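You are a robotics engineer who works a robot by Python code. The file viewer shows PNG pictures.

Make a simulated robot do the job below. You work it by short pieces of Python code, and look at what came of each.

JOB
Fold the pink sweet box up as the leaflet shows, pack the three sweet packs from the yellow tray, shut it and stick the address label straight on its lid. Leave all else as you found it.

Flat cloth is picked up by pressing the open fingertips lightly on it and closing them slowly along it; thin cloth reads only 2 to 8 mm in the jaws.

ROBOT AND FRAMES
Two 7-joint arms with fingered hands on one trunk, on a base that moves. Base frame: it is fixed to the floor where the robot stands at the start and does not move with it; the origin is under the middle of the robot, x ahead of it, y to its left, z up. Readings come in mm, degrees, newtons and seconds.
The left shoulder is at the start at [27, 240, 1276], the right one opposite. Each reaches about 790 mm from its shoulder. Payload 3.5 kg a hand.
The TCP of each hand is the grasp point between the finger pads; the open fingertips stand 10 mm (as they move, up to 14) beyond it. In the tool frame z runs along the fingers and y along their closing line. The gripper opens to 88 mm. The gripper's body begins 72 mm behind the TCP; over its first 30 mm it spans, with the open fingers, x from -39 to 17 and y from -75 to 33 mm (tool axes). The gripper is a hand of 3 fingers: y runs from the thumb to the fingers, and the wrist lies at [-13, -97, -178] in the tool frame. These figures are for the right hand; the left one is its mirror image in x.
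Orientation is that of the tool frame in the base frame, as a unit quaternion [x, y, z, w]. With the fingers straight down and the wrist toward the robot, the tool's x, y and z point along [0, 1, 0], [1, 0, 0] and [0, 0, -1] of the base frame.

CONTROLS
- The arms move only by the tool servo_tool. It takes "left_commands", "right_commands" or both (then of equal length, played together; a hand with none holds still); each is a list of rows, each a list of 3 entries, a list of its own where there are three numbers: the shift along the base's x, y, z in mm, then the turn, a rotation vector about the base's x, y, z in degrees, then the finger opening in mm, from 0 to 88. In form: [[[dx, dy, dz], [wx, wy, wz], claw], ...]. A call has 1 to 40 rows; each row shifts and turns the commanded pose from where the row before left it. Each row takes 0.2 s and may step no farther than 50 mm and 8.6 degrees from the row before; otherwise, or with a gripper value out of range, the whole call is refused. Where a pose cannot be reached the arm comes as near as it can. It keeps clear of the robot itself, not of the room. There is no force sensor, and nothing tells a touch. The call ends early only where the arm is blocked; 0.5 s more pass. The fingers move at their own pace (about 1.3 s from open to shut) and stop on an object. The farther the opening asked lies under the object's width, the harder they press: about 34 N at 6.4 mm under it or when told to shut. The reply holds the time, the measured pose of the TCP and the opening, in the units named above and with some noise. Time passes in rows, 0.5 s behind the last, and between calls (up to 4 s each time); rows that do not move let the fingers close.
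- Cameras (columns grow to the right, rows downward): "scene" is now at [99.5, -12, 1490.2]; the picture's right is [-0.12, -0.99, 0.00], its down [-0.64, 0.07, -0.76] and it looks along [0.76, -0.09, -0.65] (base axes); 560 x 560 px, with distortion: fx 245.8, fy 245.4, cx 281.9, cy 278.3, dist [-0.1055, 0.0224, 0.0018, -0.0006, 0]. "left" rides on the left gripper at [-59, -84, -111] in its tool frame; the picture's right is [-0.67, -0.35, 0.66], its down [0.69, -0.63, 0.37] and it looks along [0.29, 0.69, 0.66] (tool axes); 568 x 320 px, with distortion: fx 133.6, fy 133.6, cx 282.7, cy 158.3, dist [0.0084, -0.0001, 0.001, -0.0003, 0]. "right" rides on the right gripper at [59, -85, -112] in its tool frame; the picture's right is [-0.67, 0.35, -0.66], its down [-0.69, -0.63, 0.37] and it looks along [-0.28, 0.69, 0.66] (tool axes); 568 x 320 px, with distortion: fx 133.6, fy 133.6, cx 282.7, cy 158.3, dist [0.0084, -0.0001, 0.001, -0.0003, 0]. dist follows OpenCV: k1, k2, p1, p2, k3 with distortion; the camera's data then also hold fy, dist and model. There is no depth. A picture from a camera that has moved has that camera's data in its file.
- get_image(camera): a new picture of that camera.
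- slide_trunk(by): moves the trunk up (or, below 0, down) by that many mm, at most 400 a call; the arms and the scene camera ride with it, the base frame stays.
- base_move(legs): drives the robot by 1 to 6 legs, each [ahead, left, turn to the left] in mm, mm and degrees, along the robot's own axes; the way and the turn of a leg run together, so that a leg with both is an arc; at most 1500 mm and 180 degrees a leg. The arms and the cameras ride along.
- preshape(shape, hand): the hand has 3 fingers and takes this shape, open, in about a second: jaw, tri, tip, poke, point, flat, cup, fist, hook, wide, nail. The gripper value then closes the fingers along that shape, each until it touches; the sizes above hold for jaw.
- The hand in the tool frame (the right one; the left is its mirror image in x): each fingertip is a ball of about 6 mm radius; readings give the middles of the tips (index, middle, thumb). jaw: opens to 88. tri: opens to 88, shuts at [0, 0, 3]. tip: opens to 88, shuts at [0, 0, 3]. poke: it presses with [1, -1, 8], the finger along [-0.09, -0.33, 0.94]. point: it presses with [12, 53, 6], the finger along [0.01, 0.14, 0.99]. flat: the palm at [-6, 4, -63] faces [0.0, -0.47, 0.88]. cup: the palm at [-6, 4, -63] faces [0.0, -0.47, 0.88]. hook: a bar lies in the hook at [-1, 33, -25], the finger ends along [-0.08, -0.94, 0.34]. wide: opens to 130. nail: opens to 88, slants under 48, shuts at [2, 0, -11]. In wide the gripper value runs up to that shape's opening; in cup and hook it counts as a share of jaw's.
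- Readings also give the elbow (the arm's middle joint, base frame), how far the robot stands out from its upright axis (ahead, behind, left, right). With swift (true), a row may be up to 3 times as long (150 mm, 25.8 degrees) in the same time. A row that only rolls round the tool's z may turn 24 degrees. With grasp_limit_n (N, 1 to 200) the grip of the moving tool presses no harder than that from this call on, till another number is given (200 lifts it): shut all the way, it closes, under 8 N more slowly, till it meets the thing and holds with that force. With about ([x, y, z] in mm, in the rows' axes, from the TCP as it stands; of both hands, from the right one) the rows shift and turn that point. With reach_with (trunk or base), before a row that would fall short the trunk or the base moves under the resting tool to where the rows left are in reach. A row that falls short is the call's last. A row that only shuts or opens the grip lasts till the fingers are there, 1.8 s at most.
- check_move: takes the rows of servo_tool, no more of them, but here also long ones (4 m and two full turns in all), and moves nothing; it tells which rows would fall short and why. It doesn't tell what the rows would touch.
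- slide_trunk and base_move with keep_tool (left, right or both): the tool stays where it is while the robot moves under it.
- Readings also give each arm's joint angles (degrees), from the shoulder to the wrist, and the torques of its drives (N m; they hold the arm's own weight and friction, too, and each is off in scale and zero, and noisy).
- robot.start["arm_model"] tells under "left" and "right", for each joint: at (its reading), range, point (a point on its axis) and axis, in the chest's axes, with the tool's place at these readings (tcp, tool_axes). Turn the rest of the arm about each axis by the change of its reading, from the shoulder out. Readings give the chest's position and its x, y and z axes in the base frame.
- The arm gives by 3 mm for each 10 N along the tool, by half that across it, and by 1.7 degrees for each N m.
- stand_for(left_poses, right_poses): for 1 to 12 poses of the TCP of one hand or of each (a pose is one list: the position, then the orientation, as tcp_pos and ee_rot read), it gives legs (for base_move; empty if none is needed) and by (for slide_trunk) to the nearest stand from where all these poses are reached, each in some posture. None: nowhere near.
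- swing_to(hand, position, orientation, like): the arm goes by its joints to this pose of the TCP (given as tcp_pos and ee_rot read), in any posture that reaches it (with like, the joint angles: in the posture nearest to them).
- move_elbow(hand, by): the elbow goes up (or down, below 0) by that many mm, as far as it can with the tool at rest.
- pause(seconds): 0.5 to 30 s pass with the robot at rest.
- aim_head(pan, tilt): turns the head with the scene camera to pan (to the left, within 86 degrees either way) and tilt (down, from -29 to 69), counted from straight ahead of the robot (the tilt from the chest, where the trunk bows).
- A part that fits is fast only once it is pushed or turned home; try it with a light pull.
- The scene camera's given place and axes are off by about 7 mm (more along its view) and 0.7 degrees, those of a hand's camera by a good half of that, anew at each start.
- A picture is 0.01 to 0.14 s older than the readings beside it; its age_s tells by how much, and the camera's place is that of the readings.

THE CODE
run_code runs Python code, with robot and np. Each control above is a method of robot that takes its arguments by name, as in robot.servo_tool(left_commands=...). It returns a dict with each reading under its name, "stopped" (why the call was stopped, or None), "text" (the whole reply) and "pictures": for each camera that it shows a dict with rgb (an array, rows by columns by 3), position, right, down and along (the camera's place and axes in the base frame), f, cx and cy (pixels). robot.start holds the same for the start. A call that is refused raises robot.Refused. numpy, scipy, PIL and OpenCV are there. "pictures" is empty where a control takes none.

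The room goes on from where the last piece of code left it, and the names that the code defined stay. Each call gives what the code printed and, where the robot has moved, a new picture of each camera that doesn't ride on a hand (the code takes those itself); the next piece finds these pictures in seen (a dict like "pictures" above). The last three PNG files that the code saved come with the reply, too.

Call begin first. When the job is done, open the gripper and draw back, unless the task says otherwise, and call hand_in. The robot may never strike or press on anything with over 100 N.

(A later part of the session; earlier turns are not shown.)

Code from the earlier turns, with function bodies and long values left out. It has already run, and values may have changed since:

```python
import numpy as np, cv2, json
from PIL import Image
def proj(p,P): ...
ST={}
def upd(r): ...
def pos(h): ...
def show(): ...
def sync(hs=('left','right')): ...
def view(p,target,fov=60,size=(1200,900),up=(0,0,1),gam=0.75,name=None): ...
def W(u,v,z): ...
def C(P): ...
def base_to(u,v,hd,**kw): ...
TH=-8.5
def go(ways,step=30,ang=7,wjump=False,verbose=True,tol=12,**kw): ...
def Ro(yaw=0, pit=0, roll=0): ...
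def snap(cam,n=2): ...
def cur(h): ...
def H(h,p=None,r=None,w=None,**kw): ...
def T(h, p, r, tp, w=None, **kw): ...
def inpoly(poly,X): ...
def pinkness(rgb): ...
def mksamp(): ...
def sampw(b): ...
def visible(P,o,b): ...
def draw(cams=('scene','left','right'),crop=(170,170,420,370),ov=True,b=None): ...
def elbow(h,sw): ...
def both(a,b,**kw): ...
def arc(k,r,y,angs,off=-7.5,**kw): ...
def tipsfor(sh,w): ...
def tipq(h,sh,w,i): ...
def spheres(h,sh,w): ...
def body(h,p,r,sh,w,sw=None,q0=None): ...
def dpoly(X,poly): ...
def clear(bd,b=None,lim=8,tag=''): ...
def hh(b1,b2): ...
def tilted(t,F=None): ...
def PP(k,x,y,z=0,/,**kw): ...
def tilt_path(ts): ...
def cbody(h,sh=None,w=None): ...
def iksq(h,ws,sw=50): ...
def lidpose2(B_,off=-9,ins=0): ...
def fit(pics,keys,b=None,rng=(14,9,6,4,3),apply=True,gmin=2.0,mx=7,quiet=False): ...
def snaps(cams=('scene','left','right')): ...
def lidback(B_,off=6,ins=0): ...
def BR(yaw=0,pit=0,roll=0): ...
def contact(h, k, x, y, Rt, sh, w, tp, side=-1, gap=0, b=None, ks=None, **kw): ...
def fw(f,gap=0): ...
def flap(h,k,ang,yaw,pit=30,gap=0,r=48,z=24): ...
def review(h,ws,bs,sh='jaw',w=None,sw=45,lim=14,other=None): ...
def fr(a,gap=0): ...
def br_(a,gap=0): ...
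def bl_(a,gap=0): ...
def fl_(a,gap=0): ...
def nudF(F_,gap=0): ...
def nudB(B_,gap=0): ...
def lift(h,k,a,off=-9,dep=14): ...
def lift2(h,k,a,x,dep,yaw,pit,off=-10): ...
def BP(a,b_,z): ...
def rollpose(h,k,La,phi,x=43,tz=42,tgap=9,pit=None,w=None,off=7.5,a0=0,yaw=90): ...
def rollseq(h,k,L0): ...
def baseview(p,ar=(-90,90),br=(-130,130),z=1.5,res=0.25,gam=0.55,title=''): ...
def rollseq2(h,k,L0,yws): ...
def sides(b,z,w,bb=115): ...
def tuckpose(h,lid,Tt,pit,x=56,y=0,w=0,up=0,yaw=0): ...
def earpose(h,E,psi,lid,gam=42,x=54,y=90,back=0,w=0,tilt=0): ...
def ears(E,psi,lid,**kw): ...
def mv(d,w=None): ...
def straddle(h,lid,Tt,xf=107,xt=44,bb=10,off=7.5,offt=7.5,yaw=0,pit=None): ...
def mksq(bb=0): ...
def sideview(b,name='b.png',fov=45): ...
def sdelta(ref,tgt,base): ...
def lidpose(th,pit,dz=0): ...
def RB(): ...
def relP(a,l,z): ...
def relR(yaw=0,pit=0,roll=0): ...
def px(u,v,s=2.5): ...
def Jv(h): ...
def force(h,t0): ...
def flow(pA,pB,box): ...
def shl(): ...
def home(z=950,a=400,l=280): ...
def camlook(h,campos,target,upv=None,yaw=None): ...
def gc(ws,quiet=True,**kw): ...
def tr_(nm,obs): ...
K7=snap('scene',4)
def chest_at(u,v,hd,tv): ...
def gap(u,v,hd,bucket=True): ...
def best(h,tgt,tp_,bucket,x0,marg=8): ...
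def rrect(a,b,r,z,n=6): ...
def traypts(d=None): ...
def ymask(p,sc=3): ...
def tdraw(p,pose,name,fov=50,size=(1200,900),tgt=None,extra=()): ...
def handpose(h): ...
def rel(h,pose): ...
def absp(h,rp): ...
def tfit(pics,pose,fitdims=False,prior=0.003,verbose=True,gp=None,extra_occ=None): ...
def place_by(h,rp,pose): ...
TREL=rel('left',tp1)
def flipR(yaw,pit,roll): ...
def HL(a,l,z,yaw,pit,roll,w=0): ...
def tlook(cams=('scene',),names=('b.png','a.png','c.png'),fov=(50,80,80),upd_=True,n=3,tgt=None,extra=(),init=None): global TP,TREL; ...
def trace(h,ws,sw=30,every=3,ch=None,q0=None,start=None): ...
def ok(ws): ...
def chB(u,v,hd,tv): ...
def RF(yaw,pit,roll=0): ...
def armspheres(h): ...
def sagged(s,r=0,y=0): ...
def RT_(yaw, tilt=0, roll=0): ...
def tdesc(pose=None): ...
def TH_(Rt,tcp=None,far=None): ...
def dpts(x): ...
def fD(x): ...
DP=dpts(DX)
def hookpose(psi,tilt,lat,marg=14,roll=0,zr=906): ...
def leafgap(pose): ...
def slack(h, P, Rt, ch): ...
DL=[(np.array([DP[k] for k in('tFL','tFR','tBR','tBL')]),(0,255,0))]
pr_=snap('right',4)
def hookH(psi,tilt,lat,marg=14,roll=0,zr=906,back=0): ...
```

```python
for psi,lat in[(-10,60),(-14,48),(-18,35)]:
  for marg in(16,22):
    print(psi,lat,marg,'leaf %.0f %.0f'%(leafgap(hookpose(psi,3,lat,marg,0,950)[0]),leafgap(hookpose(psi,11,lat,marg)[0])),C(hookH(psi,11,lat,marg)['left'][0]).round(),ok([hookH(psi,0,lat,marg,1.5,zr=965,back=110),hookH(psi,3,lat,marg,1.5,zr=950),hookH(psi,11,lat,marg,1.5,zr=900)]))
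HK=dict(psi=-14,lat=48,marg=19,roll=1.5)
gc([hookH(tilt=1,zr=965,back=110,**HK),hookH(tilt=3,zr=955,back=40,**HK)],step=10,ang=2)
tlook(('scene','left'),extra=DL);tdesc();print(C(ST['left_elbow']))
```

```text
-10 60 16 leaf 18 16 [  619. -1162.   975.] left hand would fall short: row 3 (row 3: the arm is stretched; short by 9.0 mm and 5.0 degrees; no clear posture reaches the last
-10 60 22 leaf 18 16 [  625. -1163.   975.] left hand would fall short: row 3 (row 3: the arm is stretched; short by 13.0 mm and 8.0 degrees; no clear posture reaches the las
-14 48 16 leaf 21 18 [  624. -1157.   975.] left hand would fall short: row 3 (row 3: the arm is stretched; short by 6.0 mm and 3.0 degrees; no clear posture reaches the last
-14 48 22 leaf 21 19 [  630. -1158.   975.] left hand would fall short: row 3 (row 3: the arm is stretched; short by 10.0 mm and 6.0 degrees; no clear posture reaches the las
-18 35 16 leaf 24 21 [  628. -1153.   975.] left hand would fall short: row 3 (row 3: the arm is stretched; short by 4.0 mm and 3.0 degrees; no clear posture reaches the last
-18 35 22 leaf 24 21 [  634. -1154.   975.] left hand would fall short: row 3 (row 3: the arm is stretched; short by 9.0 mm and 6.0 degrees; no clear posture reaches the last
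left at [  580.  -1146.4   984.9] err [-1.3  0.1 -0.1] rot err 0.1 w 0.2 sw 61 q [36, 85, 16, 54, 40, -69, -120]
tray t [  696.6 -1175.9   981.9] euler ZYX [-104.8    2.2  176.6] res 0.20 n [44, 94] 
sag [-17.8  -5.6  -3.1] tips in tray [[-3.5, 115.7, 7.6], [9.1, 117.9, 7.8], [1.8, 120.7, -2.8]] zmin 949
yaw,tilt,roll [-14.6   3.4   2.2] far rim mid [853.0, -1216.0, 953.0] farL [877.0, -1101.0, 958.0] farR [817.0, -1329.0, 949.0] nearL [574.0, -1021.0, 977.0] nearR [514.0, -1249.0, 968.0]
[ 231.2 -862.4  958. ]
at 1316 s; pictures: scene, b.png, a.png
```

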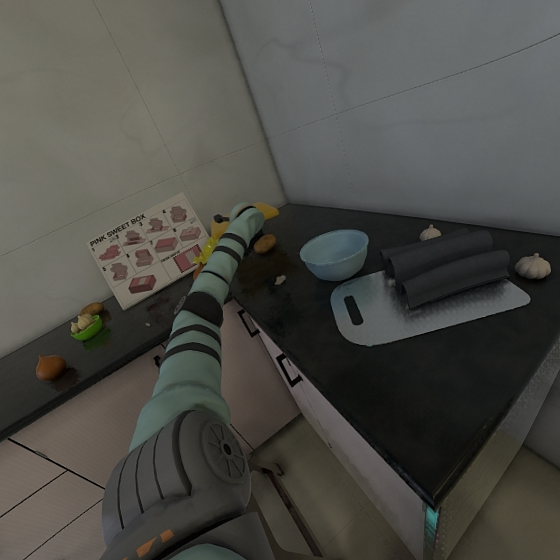

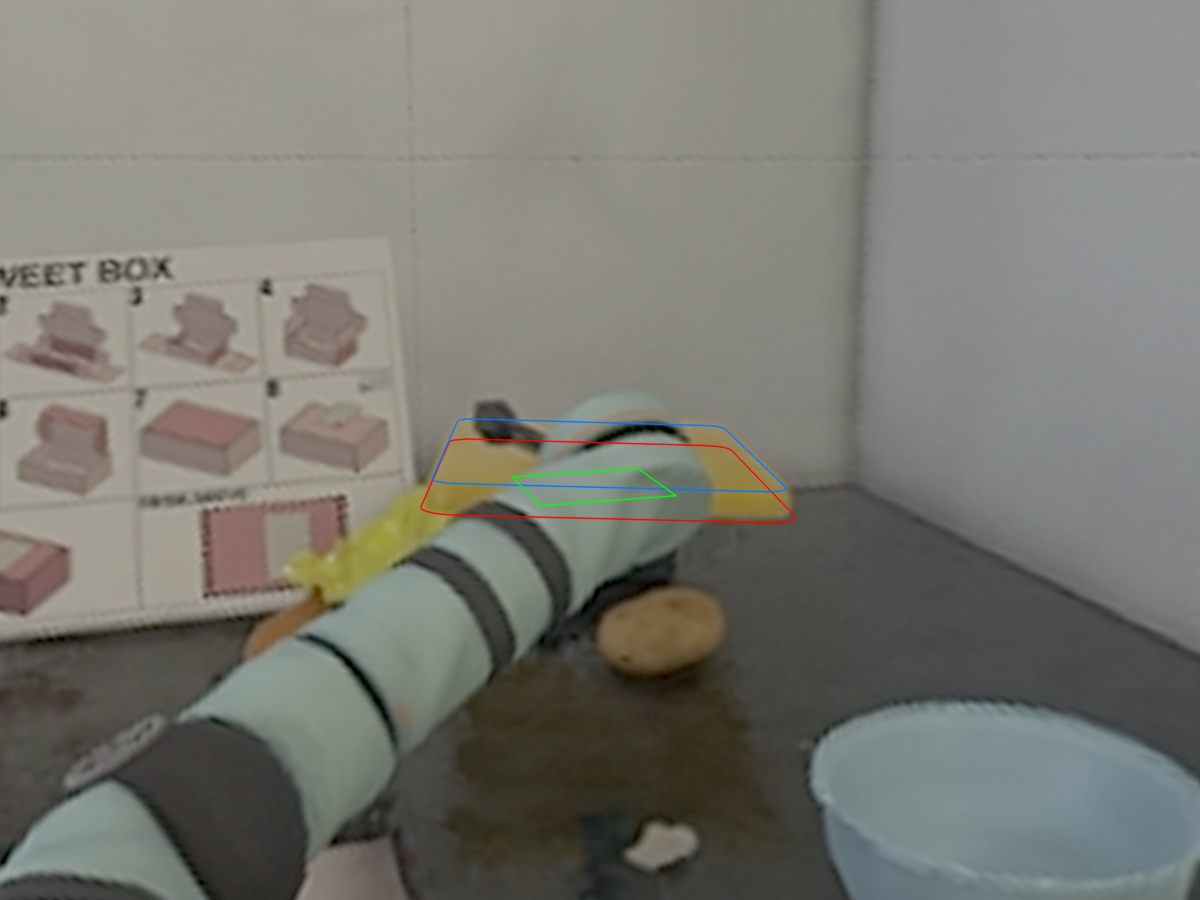

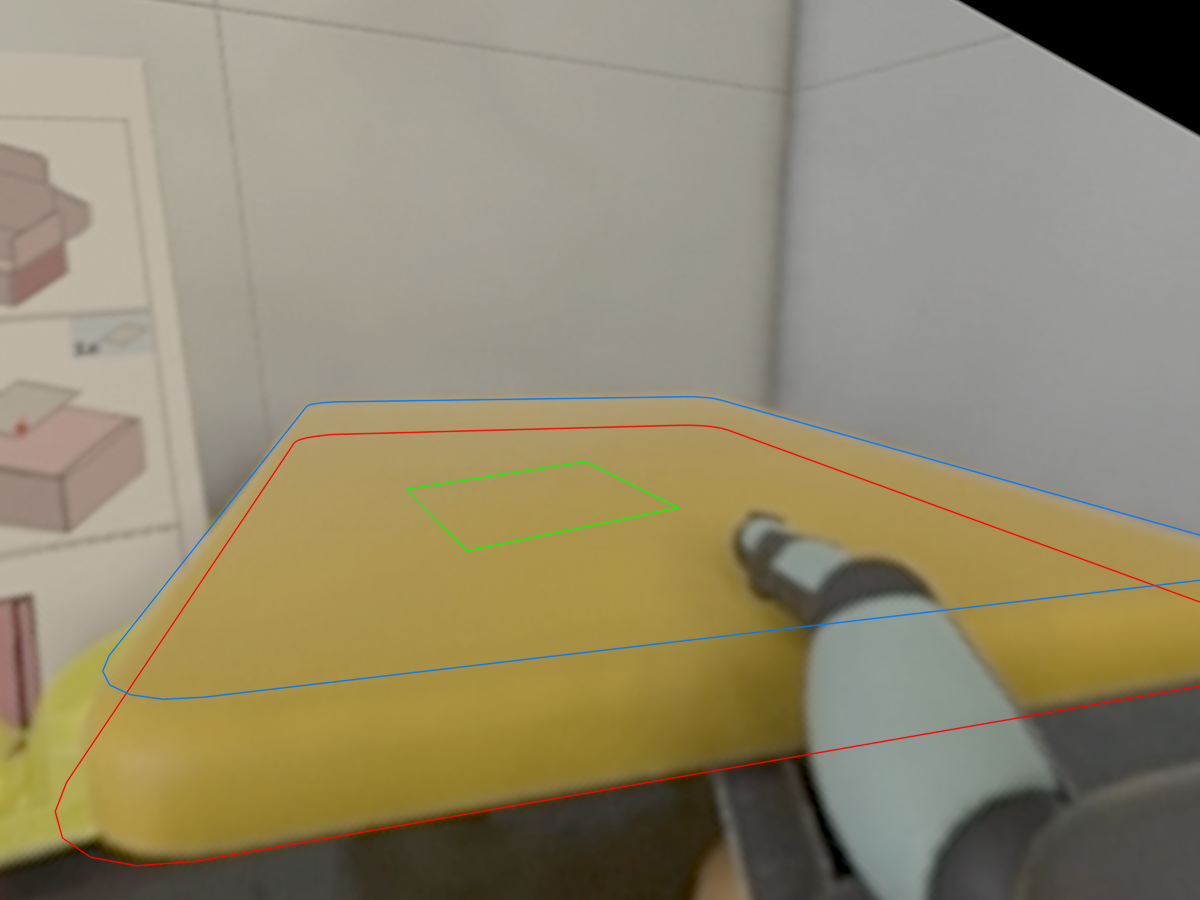

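```python
best_=None
for psi,lat,marg,tl in[(-16,48,20,7),(-16,48,17,7),(-16,50,17,6),(-18,42,17,6),(-18,44,15,6)]:
    HK=dict(psi=psi,lat=lat,marg=marg,roll=1)
    r_=ok([hookH(tilt=2,zr=948,**HK),hookH(tilt=tl,zr=900,**HK)]);print(HK,tl,'leaf %.0f'%leafgap(hookpose(psi,tl,lat,marg)[0]),r_[:90])
    if r_=='OK' and best_ is None: best_=(dict(HK),tl)
HK,TL=best_
def gripstate():
    p_=snap('left',2);ps=tfit([p_],absp('left',TREL),gp=(TREL[0].inv().apply(-TREL[1]),C(pos('left'))),prior=0.02,verbose=False)
    r_=rel('left',ps);return ps,np.degrees((r_[0]*TREL[0].inv()).as_rotvec()).round(1)
gc([hookH(tilt=2,zr=948,**HK)],step=6,ang=2)
print(gripstate()[1])
for zr in(938,930,924,918,913,909,905,901):
    go(hookH(tilt=2+(TL-2)*min(1,(948-zr)/40),zr=zr,**HK),step=3,ang=1,verbose=False)
    ps,ds=gripstate();print(zr,ds,(ps[0].apply([0,-162.5,19])+ps[1]).round(1),(C(pos('left'))-cur('left')).round(1),ST['left_joint angles'][3])
    if zr==938: ds0=ds
    if ds[0]-ds0[0]>1.0: break
tlook(('scene','left'),extra=DL,upd_=False);tdesc()
```

```text
{'psi': -16, 'lat': 48, 'marg': 20, 'roll': 1} 7 leaf 13 OK
{'psi': -16, 'lat': 48, 'marg': 17, 'roll': 1} 7 leaf 13 OK
{'psi': -16, 'lat': 50, 'marg': 17, 'roll': 1} 6 leaf 10 OK
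{'psi': -18, 'lat': 42, 'marg': 17, 'roll': 1} 6 leaf 12 OK
{'psi': -18, 'lat': 44, 'marg': 15, 'roll': 1} 6 leaf 10 OK
left at [  625.8 -1149.5   973.8] err [ 0.9 -0.9  1. ] rot err 0.1 w 0.1 sw 54 q [56, 84, 4, 31, 35, -50, -136]
[ 0.1  1.  -0.8]
938 [ 0.3  1.2 -0.9] [  896.3 -1229.1   936.9] [-0.5  0.6 -0.6] 29.4
930 [ 0.1  1.2 -0.9] [  894.4 -1229.5   928.8] [ 0.9 -0.4  1.2] 27.9
924 [ 0.3  0.9 -1. ] [  896.2 -1227.8   923.3] [-0.7 -0.7 -0.2] 26.3
918 [ 0.1  1.2 -1. ] [  896.9 -1228.8   916.7] [ 1.6 -0.8 -0.5] 24.3
913 [ 0.2 -0.2 -3.9] [  896.3 -1229.4   911.8] [ 0.5 -0.7  1.3] 23.3
909 [ 0.5  0.4 -4.8] [  894.4 -1232.6   908.8] [-0.8 -1.4 -1.2] 22.2
905 [ 0.4 -0.1 -2.3] [  896.9 -1231.5   905.4] [ 0.5  0.3 -0.4] 22.1
901 [ 1.1  1.8 -2.8] [  893.9 -1233.3   905.3] [ 1.1 -0.2 -0.5] 21.6
tray t [  742.9 -1183.2   941.5] euler ZYX [-107.7   -1.2  173.8] res 0.29 n [55, 93] 
sag [-17.1  -4.3  -5.4] tips in tray [[-2.3, 113.9, 7.1], [13.2, 116.5, 9.4], [3.2, 118.8, -1.8]] zmin 903
yaw,tilt,roll [-17.9   6.2  -1.3] far rim mid [895.0, -1233.0, 905.0] farL [925.0, -1119.0, 903.0] farR [853.0, -1343.0, 908.0] nearL [628.0, -1023.0, 937.0] nearR [556.0, -1247.0, 942.0]
at 1336 s; pictures: scene, b.png, a.png
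```

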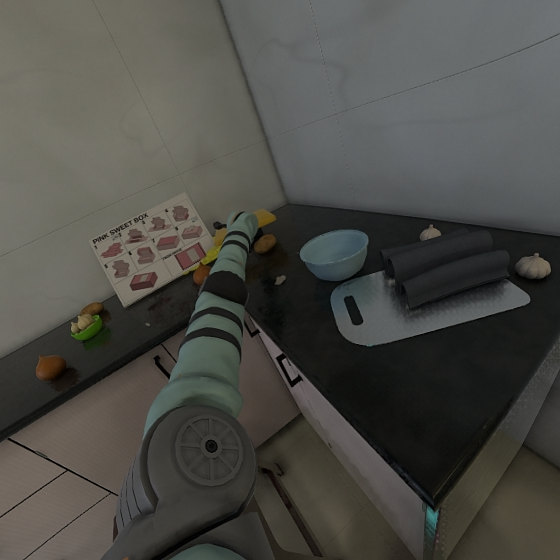

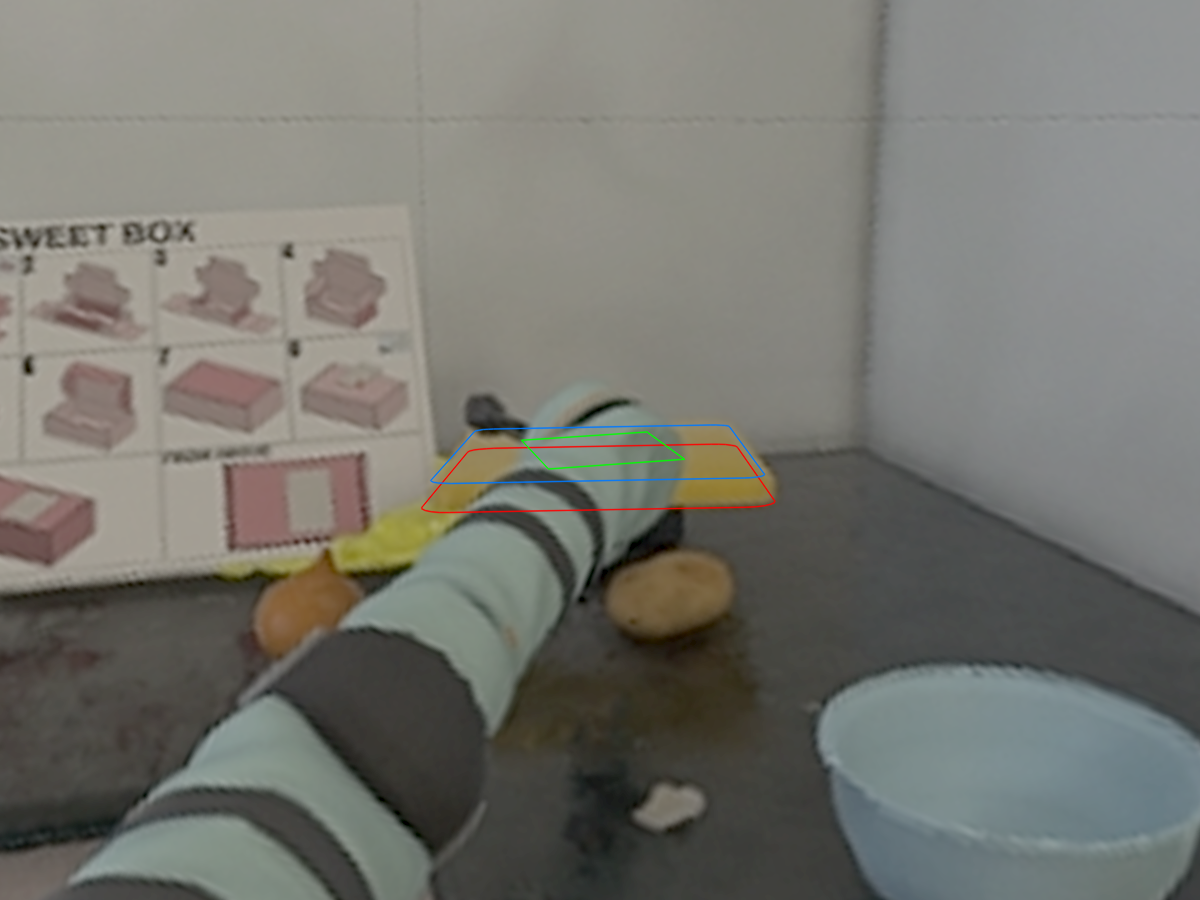

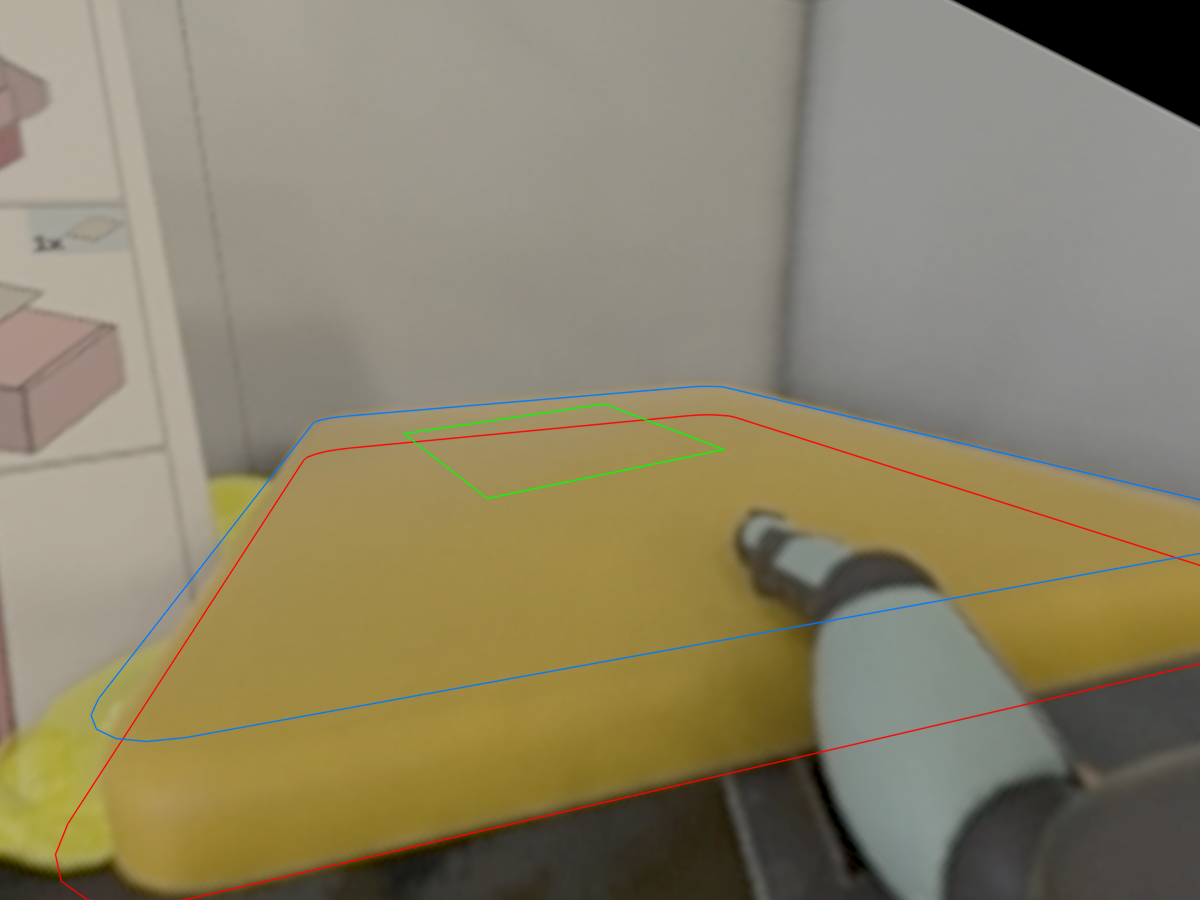

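```python
Y1=snap('scene',6);Y2=snap('left',6)
def mark(v,pts,name,col=(255,0,0)):
    im=v['rgb'].copy()
    for P in pts:
        uv=proj(v,W(*P)[None])[0];cv2.circle(im,(int(uv[0]),int(uv[1])),7,col,1,cv2.LINE_AA)
    Image.fromarray(im).save(name)
LP=[(726.3,-1044.9,863.6),(858,-1048.7,1137),(766.1,-626.8,851.9),(596,-951,927),(800,-1108,902)]
mark(view(Y1,W(780,-950,950),fov=34,size=(1300,1000),gam=0.6),LP,'a.png')
mark(view(Y2,W(780,-1000,900),fov=80,size=(1300,1000),gam=0.6),LP,'b.png')
mark(view(K7,W(780,-950,950),fov=34,size=(1300,1000),gam=0.6),LP,'c.png')
```

```text
at 1336 s; pictures: a.png, b.png, c.png
```

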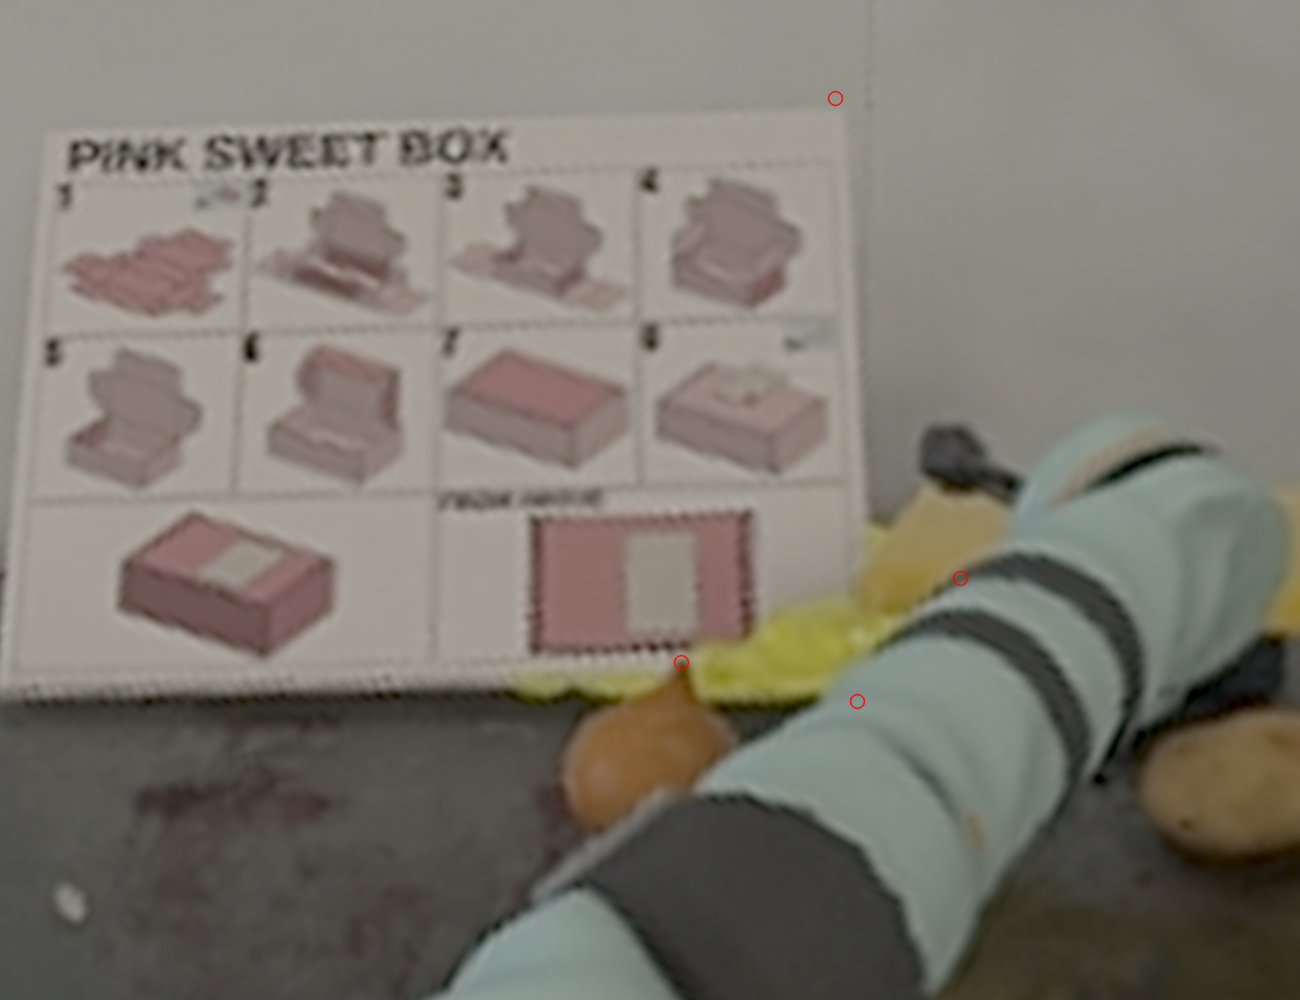

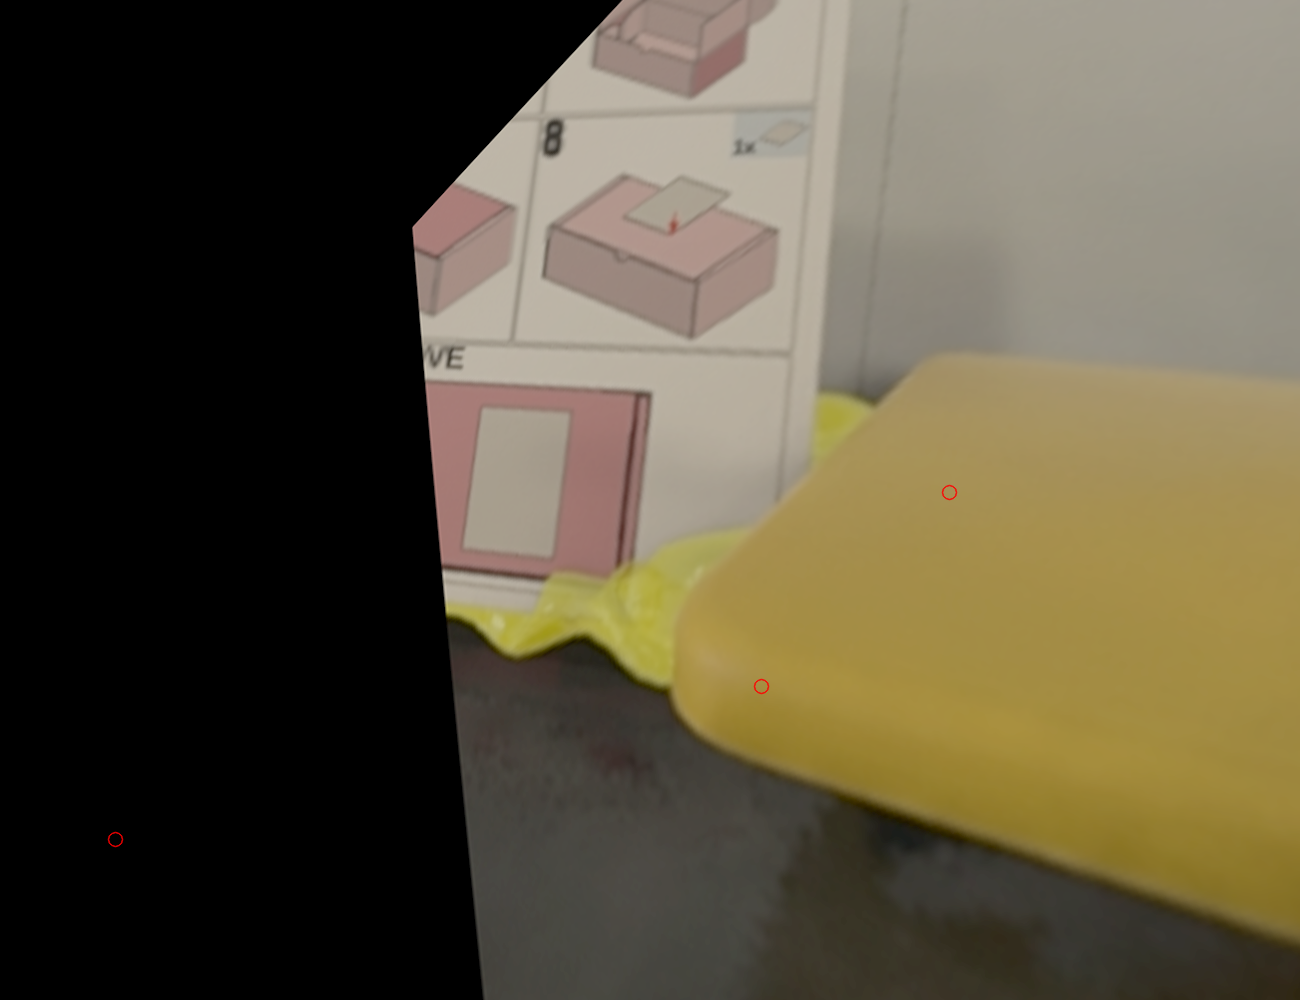

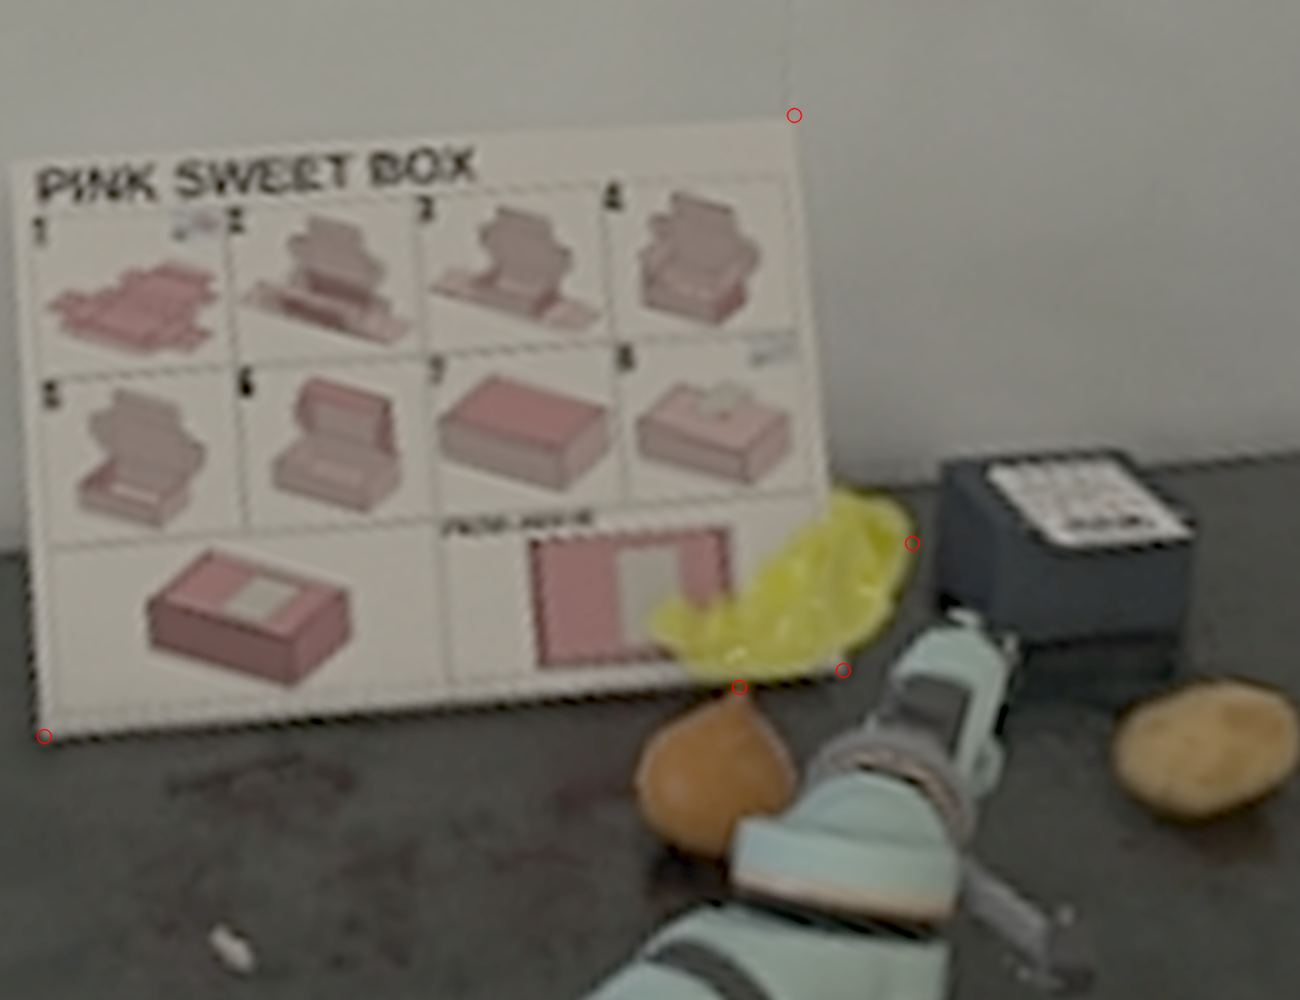

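```python
import inspect
show()
ps=snaps(('scene','left'))
view(ps[0],W(740,-1150,900),fov=45,size=(1200,900),name='a.png')
view(ps[1],W(800,-1180,900),fov=90,size=(1200,900),name='b.png')
Image.fromarray(ps[0]['rgb']).resize((1120,1120),Image.BICUBIC).save('c.png')
```

```text
left [  452.3 -1230.1   949.8] y [0.19, -0.03, -0.98] z [0.84, -0.52, 0.18] w 0.1 jaw q [64.5, 82.2, 1.9, 21.6, 36.0, -48.8, -143.3] elb [71.8, -945.2, 977.0]
right [-578.5 -946.5  858.1] y [0.82, 0.1, 0.57] z [0.56, 0.07, -0.82] w 18.8 jaw q [38.1, 69.5, -8.7, 128.4, 157.3, -75.5, -37.2] elb [-921.4, -756.7, 867.7]
t 1335.6 base [-390.5, -599.2, -98.8] chest [-400.8, -681.1, 981.7]
at 1336 s; pictures: a.png, b.png, c.png
```

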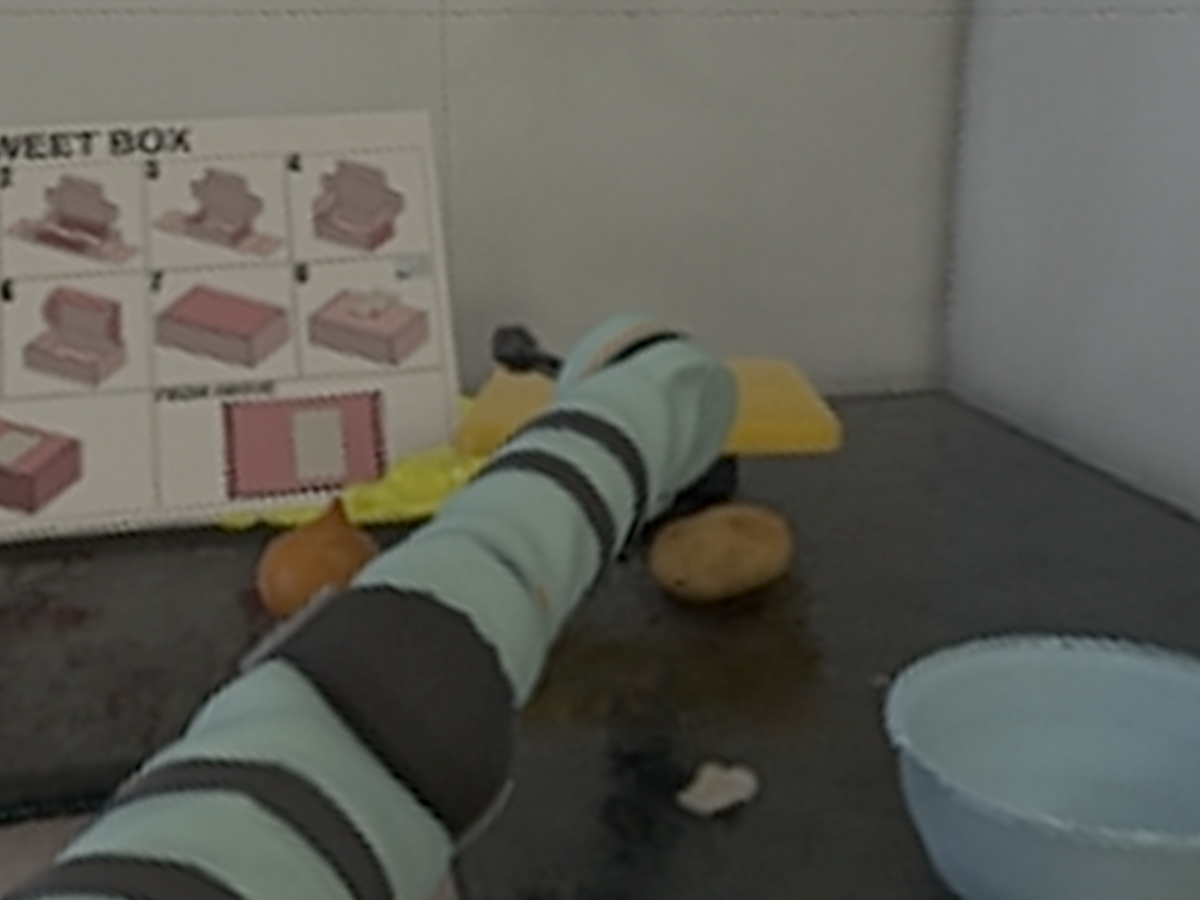

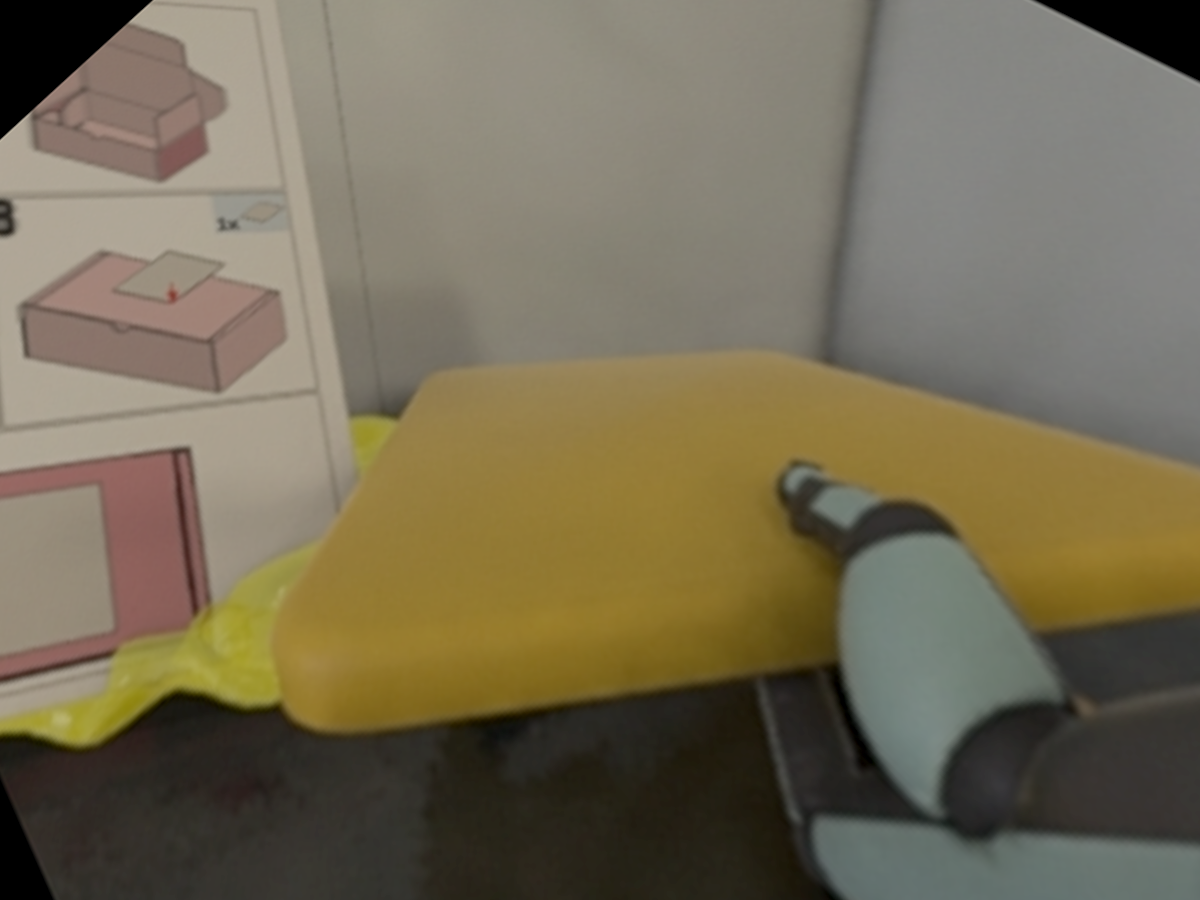

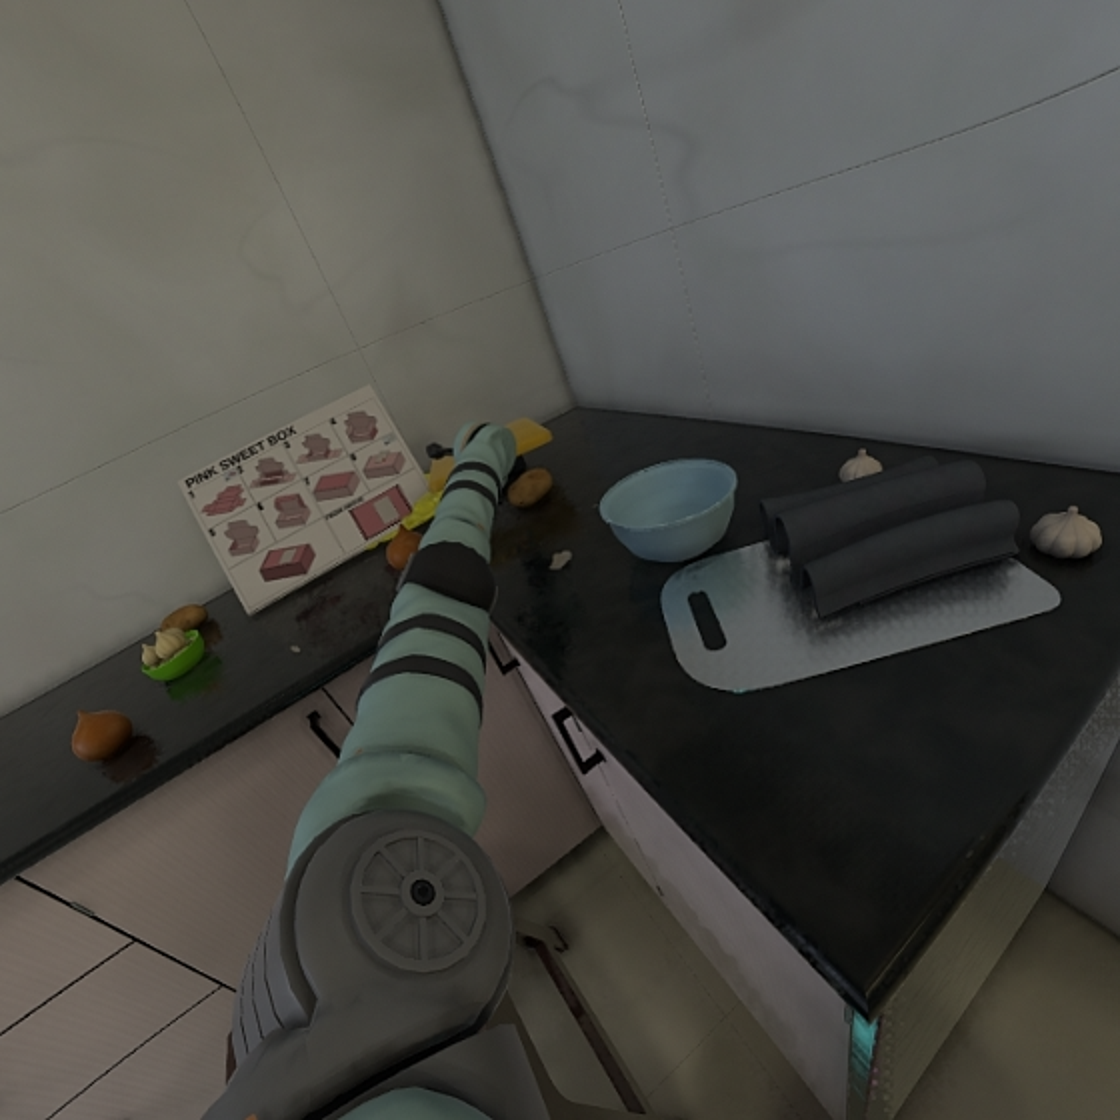

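```python
pr0=snap('right',3)
view(pr0,W(760,-1200,890),fov=25,size=(1200,900),name='a.png')
sc0=snap('scene',3)
t0=np.array(ST['left_joint torques'])
print(cur('left'),C(pos('left')))
log=[]
for b in (4,8,12,16,20,23,26):
    gc(hookH(tilt=TL,zr=901,back=b,**HK),verbose=False)
    e=C(pos('left'))-cur('left')
    f=force('left',t0)
    print(b,'err',e.round(1),'F',f.round(1),'w',ST['left_width'],'q4',ST['left_joint angles'][3])
    if np.linalg.norm(e[:2])>4.5: break
pr1=snap('right',3)
view(pr1,W(760,-1200,890),fov=25,size=(1200,900),name='b.png')
sc1=snap('scene',3)
view(sc1,W(740,-1150,900),fov=35,size=(1200,900),name='c.png')
print(gripstate()[1])
```

```text
[  628.  -1149.5   950.3] [  629.2 -1149.7   949.8]
4 err [0.9 0.2 0.6] F [-2.5  2.9  1.4] w 0.1 q4 27.5
8 err [ 2.2 -0.1 -0.1] F [1.2 1.9 1.5] w 0.1 q4 31.6
12 err [ 0.9 -0.8 -0. ] F [1.4 2.9 1.6] w 0.1 q4 34.8
16 err [ 2.9 -1.1 -0.3] F [-2.8  5.3  2.7] w 0.1 q4 37.9
20 err [ 3.8 -1.5 -1.2] F [-8.2  8.9  3.4] w 0.1 q4 40.4
23 err [ 3.3 -1.  -0.3] F [-5.5  7.8  3.4] w 0.1 q4 42.4
26 err [ 3.6 -1.6  0.2] F [-5.2  7.9  3.6] w 0.1 q4 44.2
[1.9 0.9 0.5]
at 1343 s; pictures: scene, a.png, b.png, c.png
```

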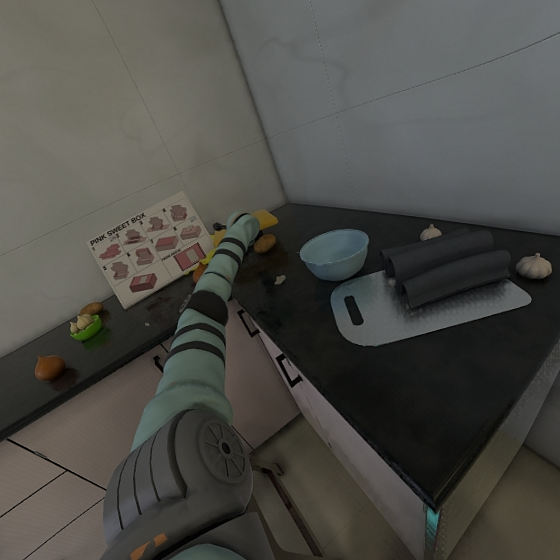

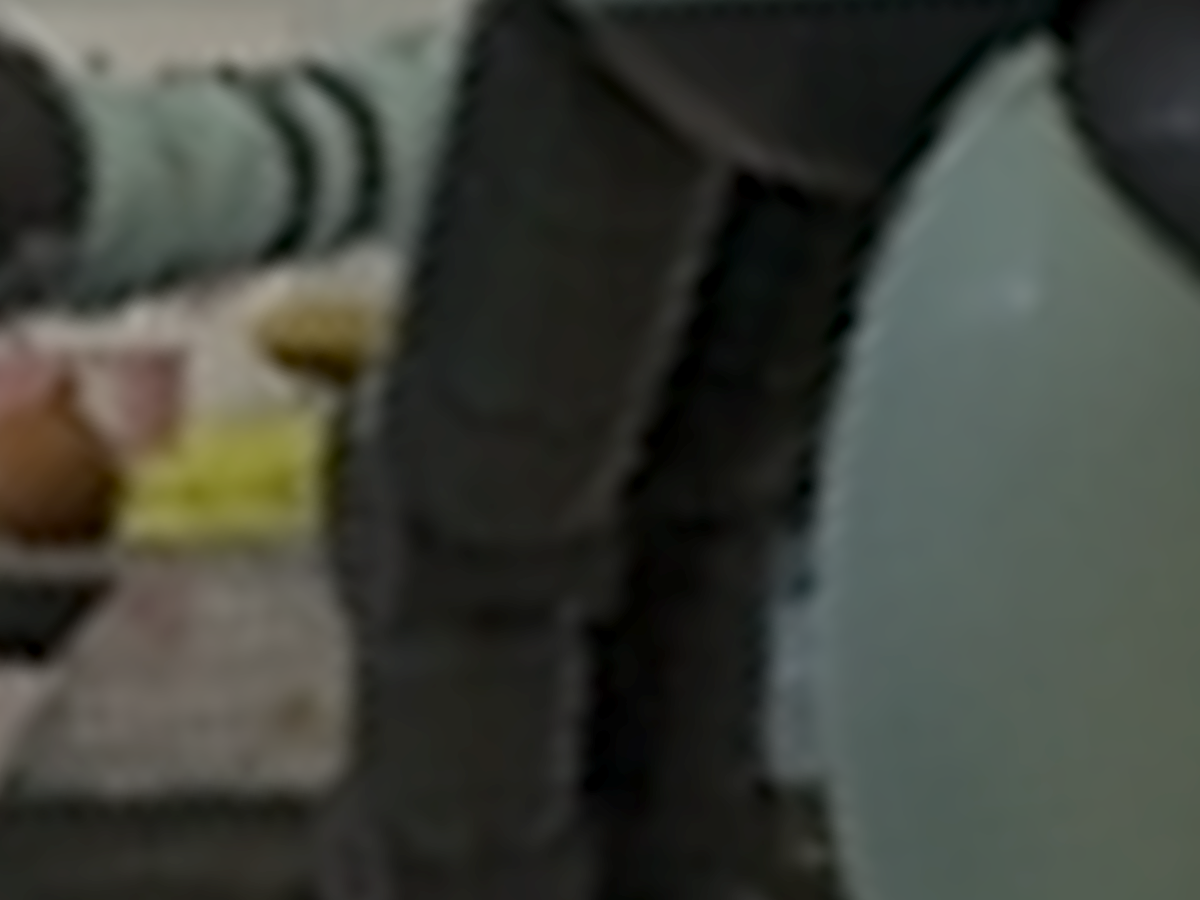

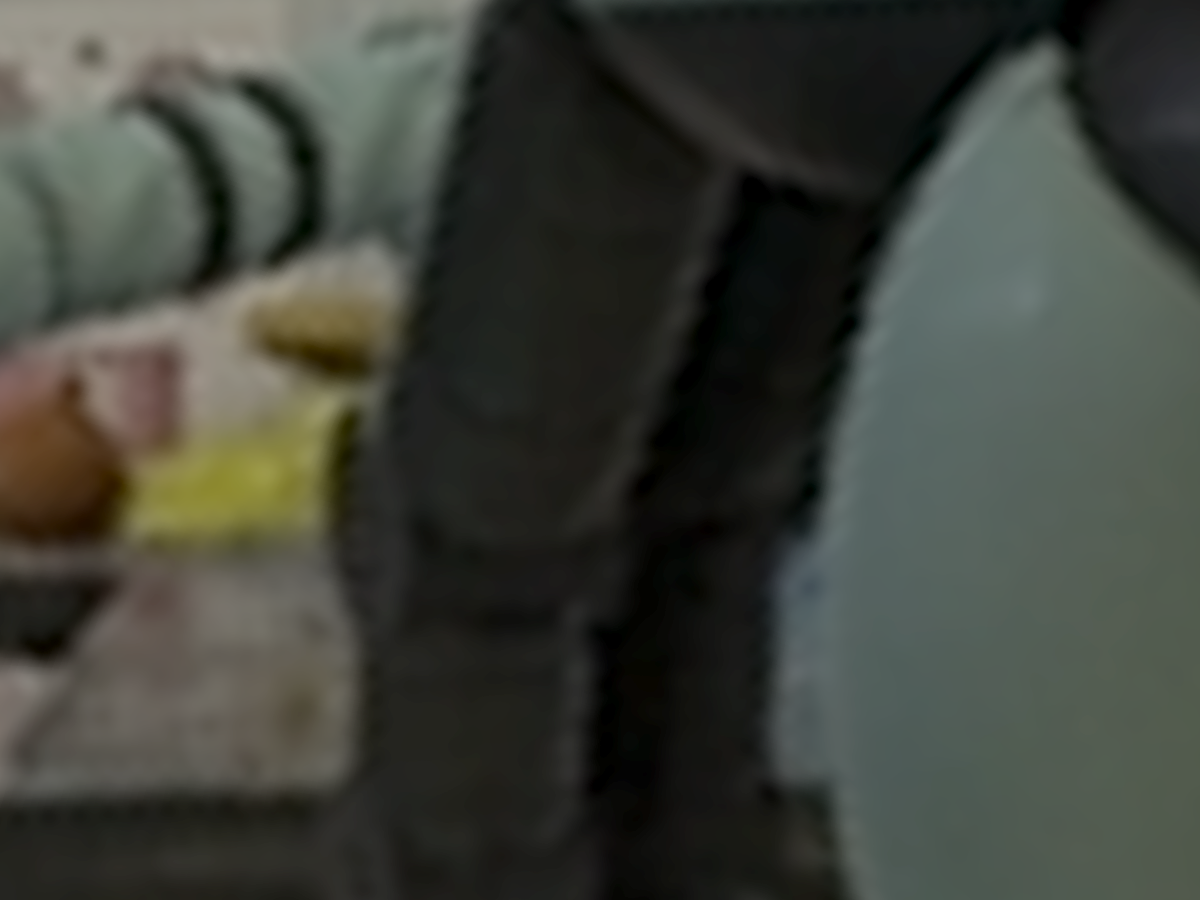

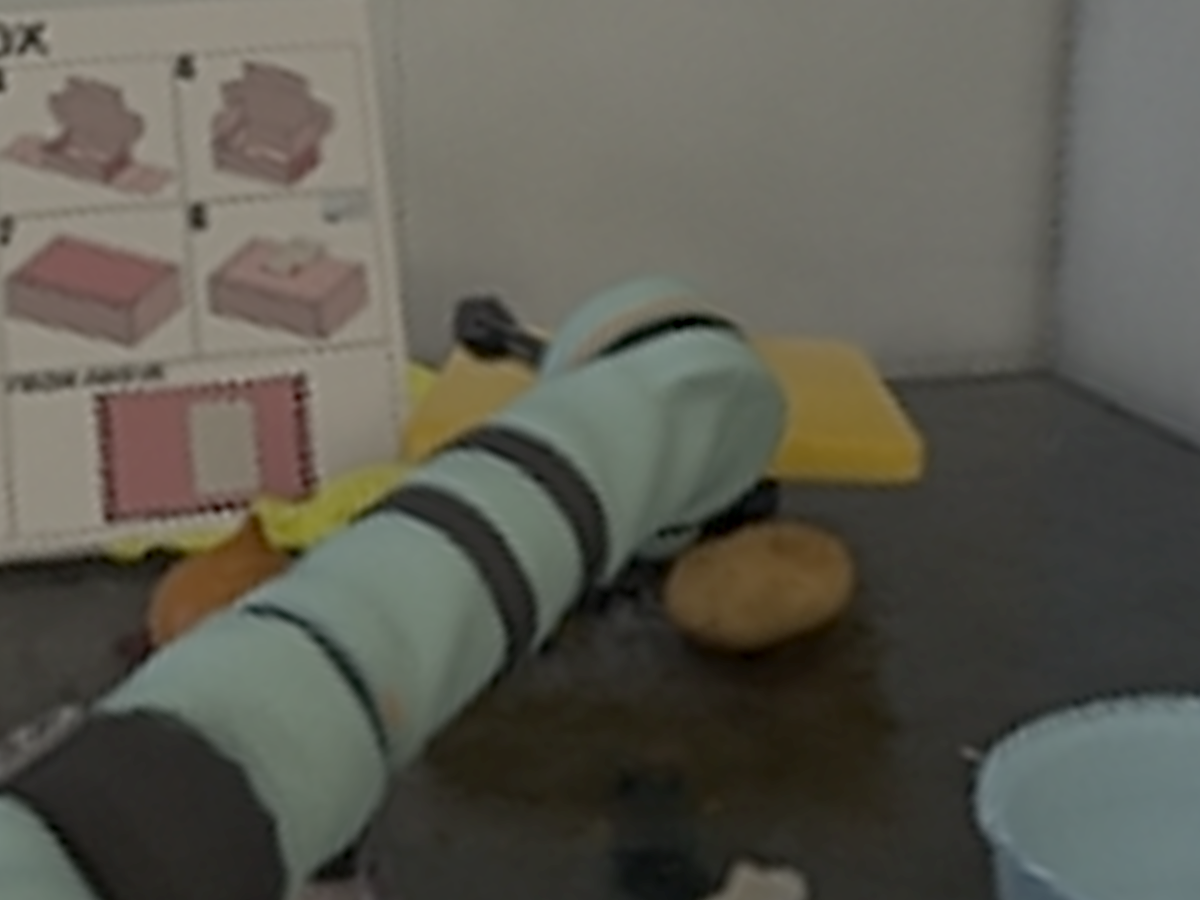

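```python
va=view(sc0,W(760,-1200,880),fov=16,size=(700,700),gam=0.5);vb=view(sc1,W(760,-1200,880),fov=16,size=(700,700),gam=0.5)
Image.fromarray(np.hstack([va['rgb'],vb['rgb']])).save('a.png')
pl1=snap('left',3)
va=view(ps[1],C(ps[1]['position'])*0+np.array(ps[1]['position'])+W(200,-100,-80),fov=110,size=(700,700),gam=0.6);vb=view(pl1,np.array(pl1['position'])+W(200,-100,-80),fov=110,size=(700,700),gam=0.6)
Image.fromarray(np.hstack([va['rgb'],vb['rgb']])).save('b.png')
Image.fromarray(np.vstack([cv2.resize(ps[1]['rgb'],None,fx=2,fy=2,interpolation=cv2.INTER_CUBIC),cv2.resize(pl1['rgb'],None,fx=2,fy=2,interpolation=cv2.INTER_CUBIC)])).save('c.png')
print(C(pl1['position']),C(sc1['position']),C(pr1['position']),shl('right'),shl('left'))
```

```text
Traceback (most recent call last):
  File "code244", line 7, in <module>
    print(C(pl1['position']),C(sc1['position']),C(pr1['position']),shl('right'),shl('left'))
                                                                   ~~~^^^^^^^^^
TypeError: shl() takes 0 positional arguments but 1 was given
at 1343 s; pictures: a.png, b.png, c.png
```

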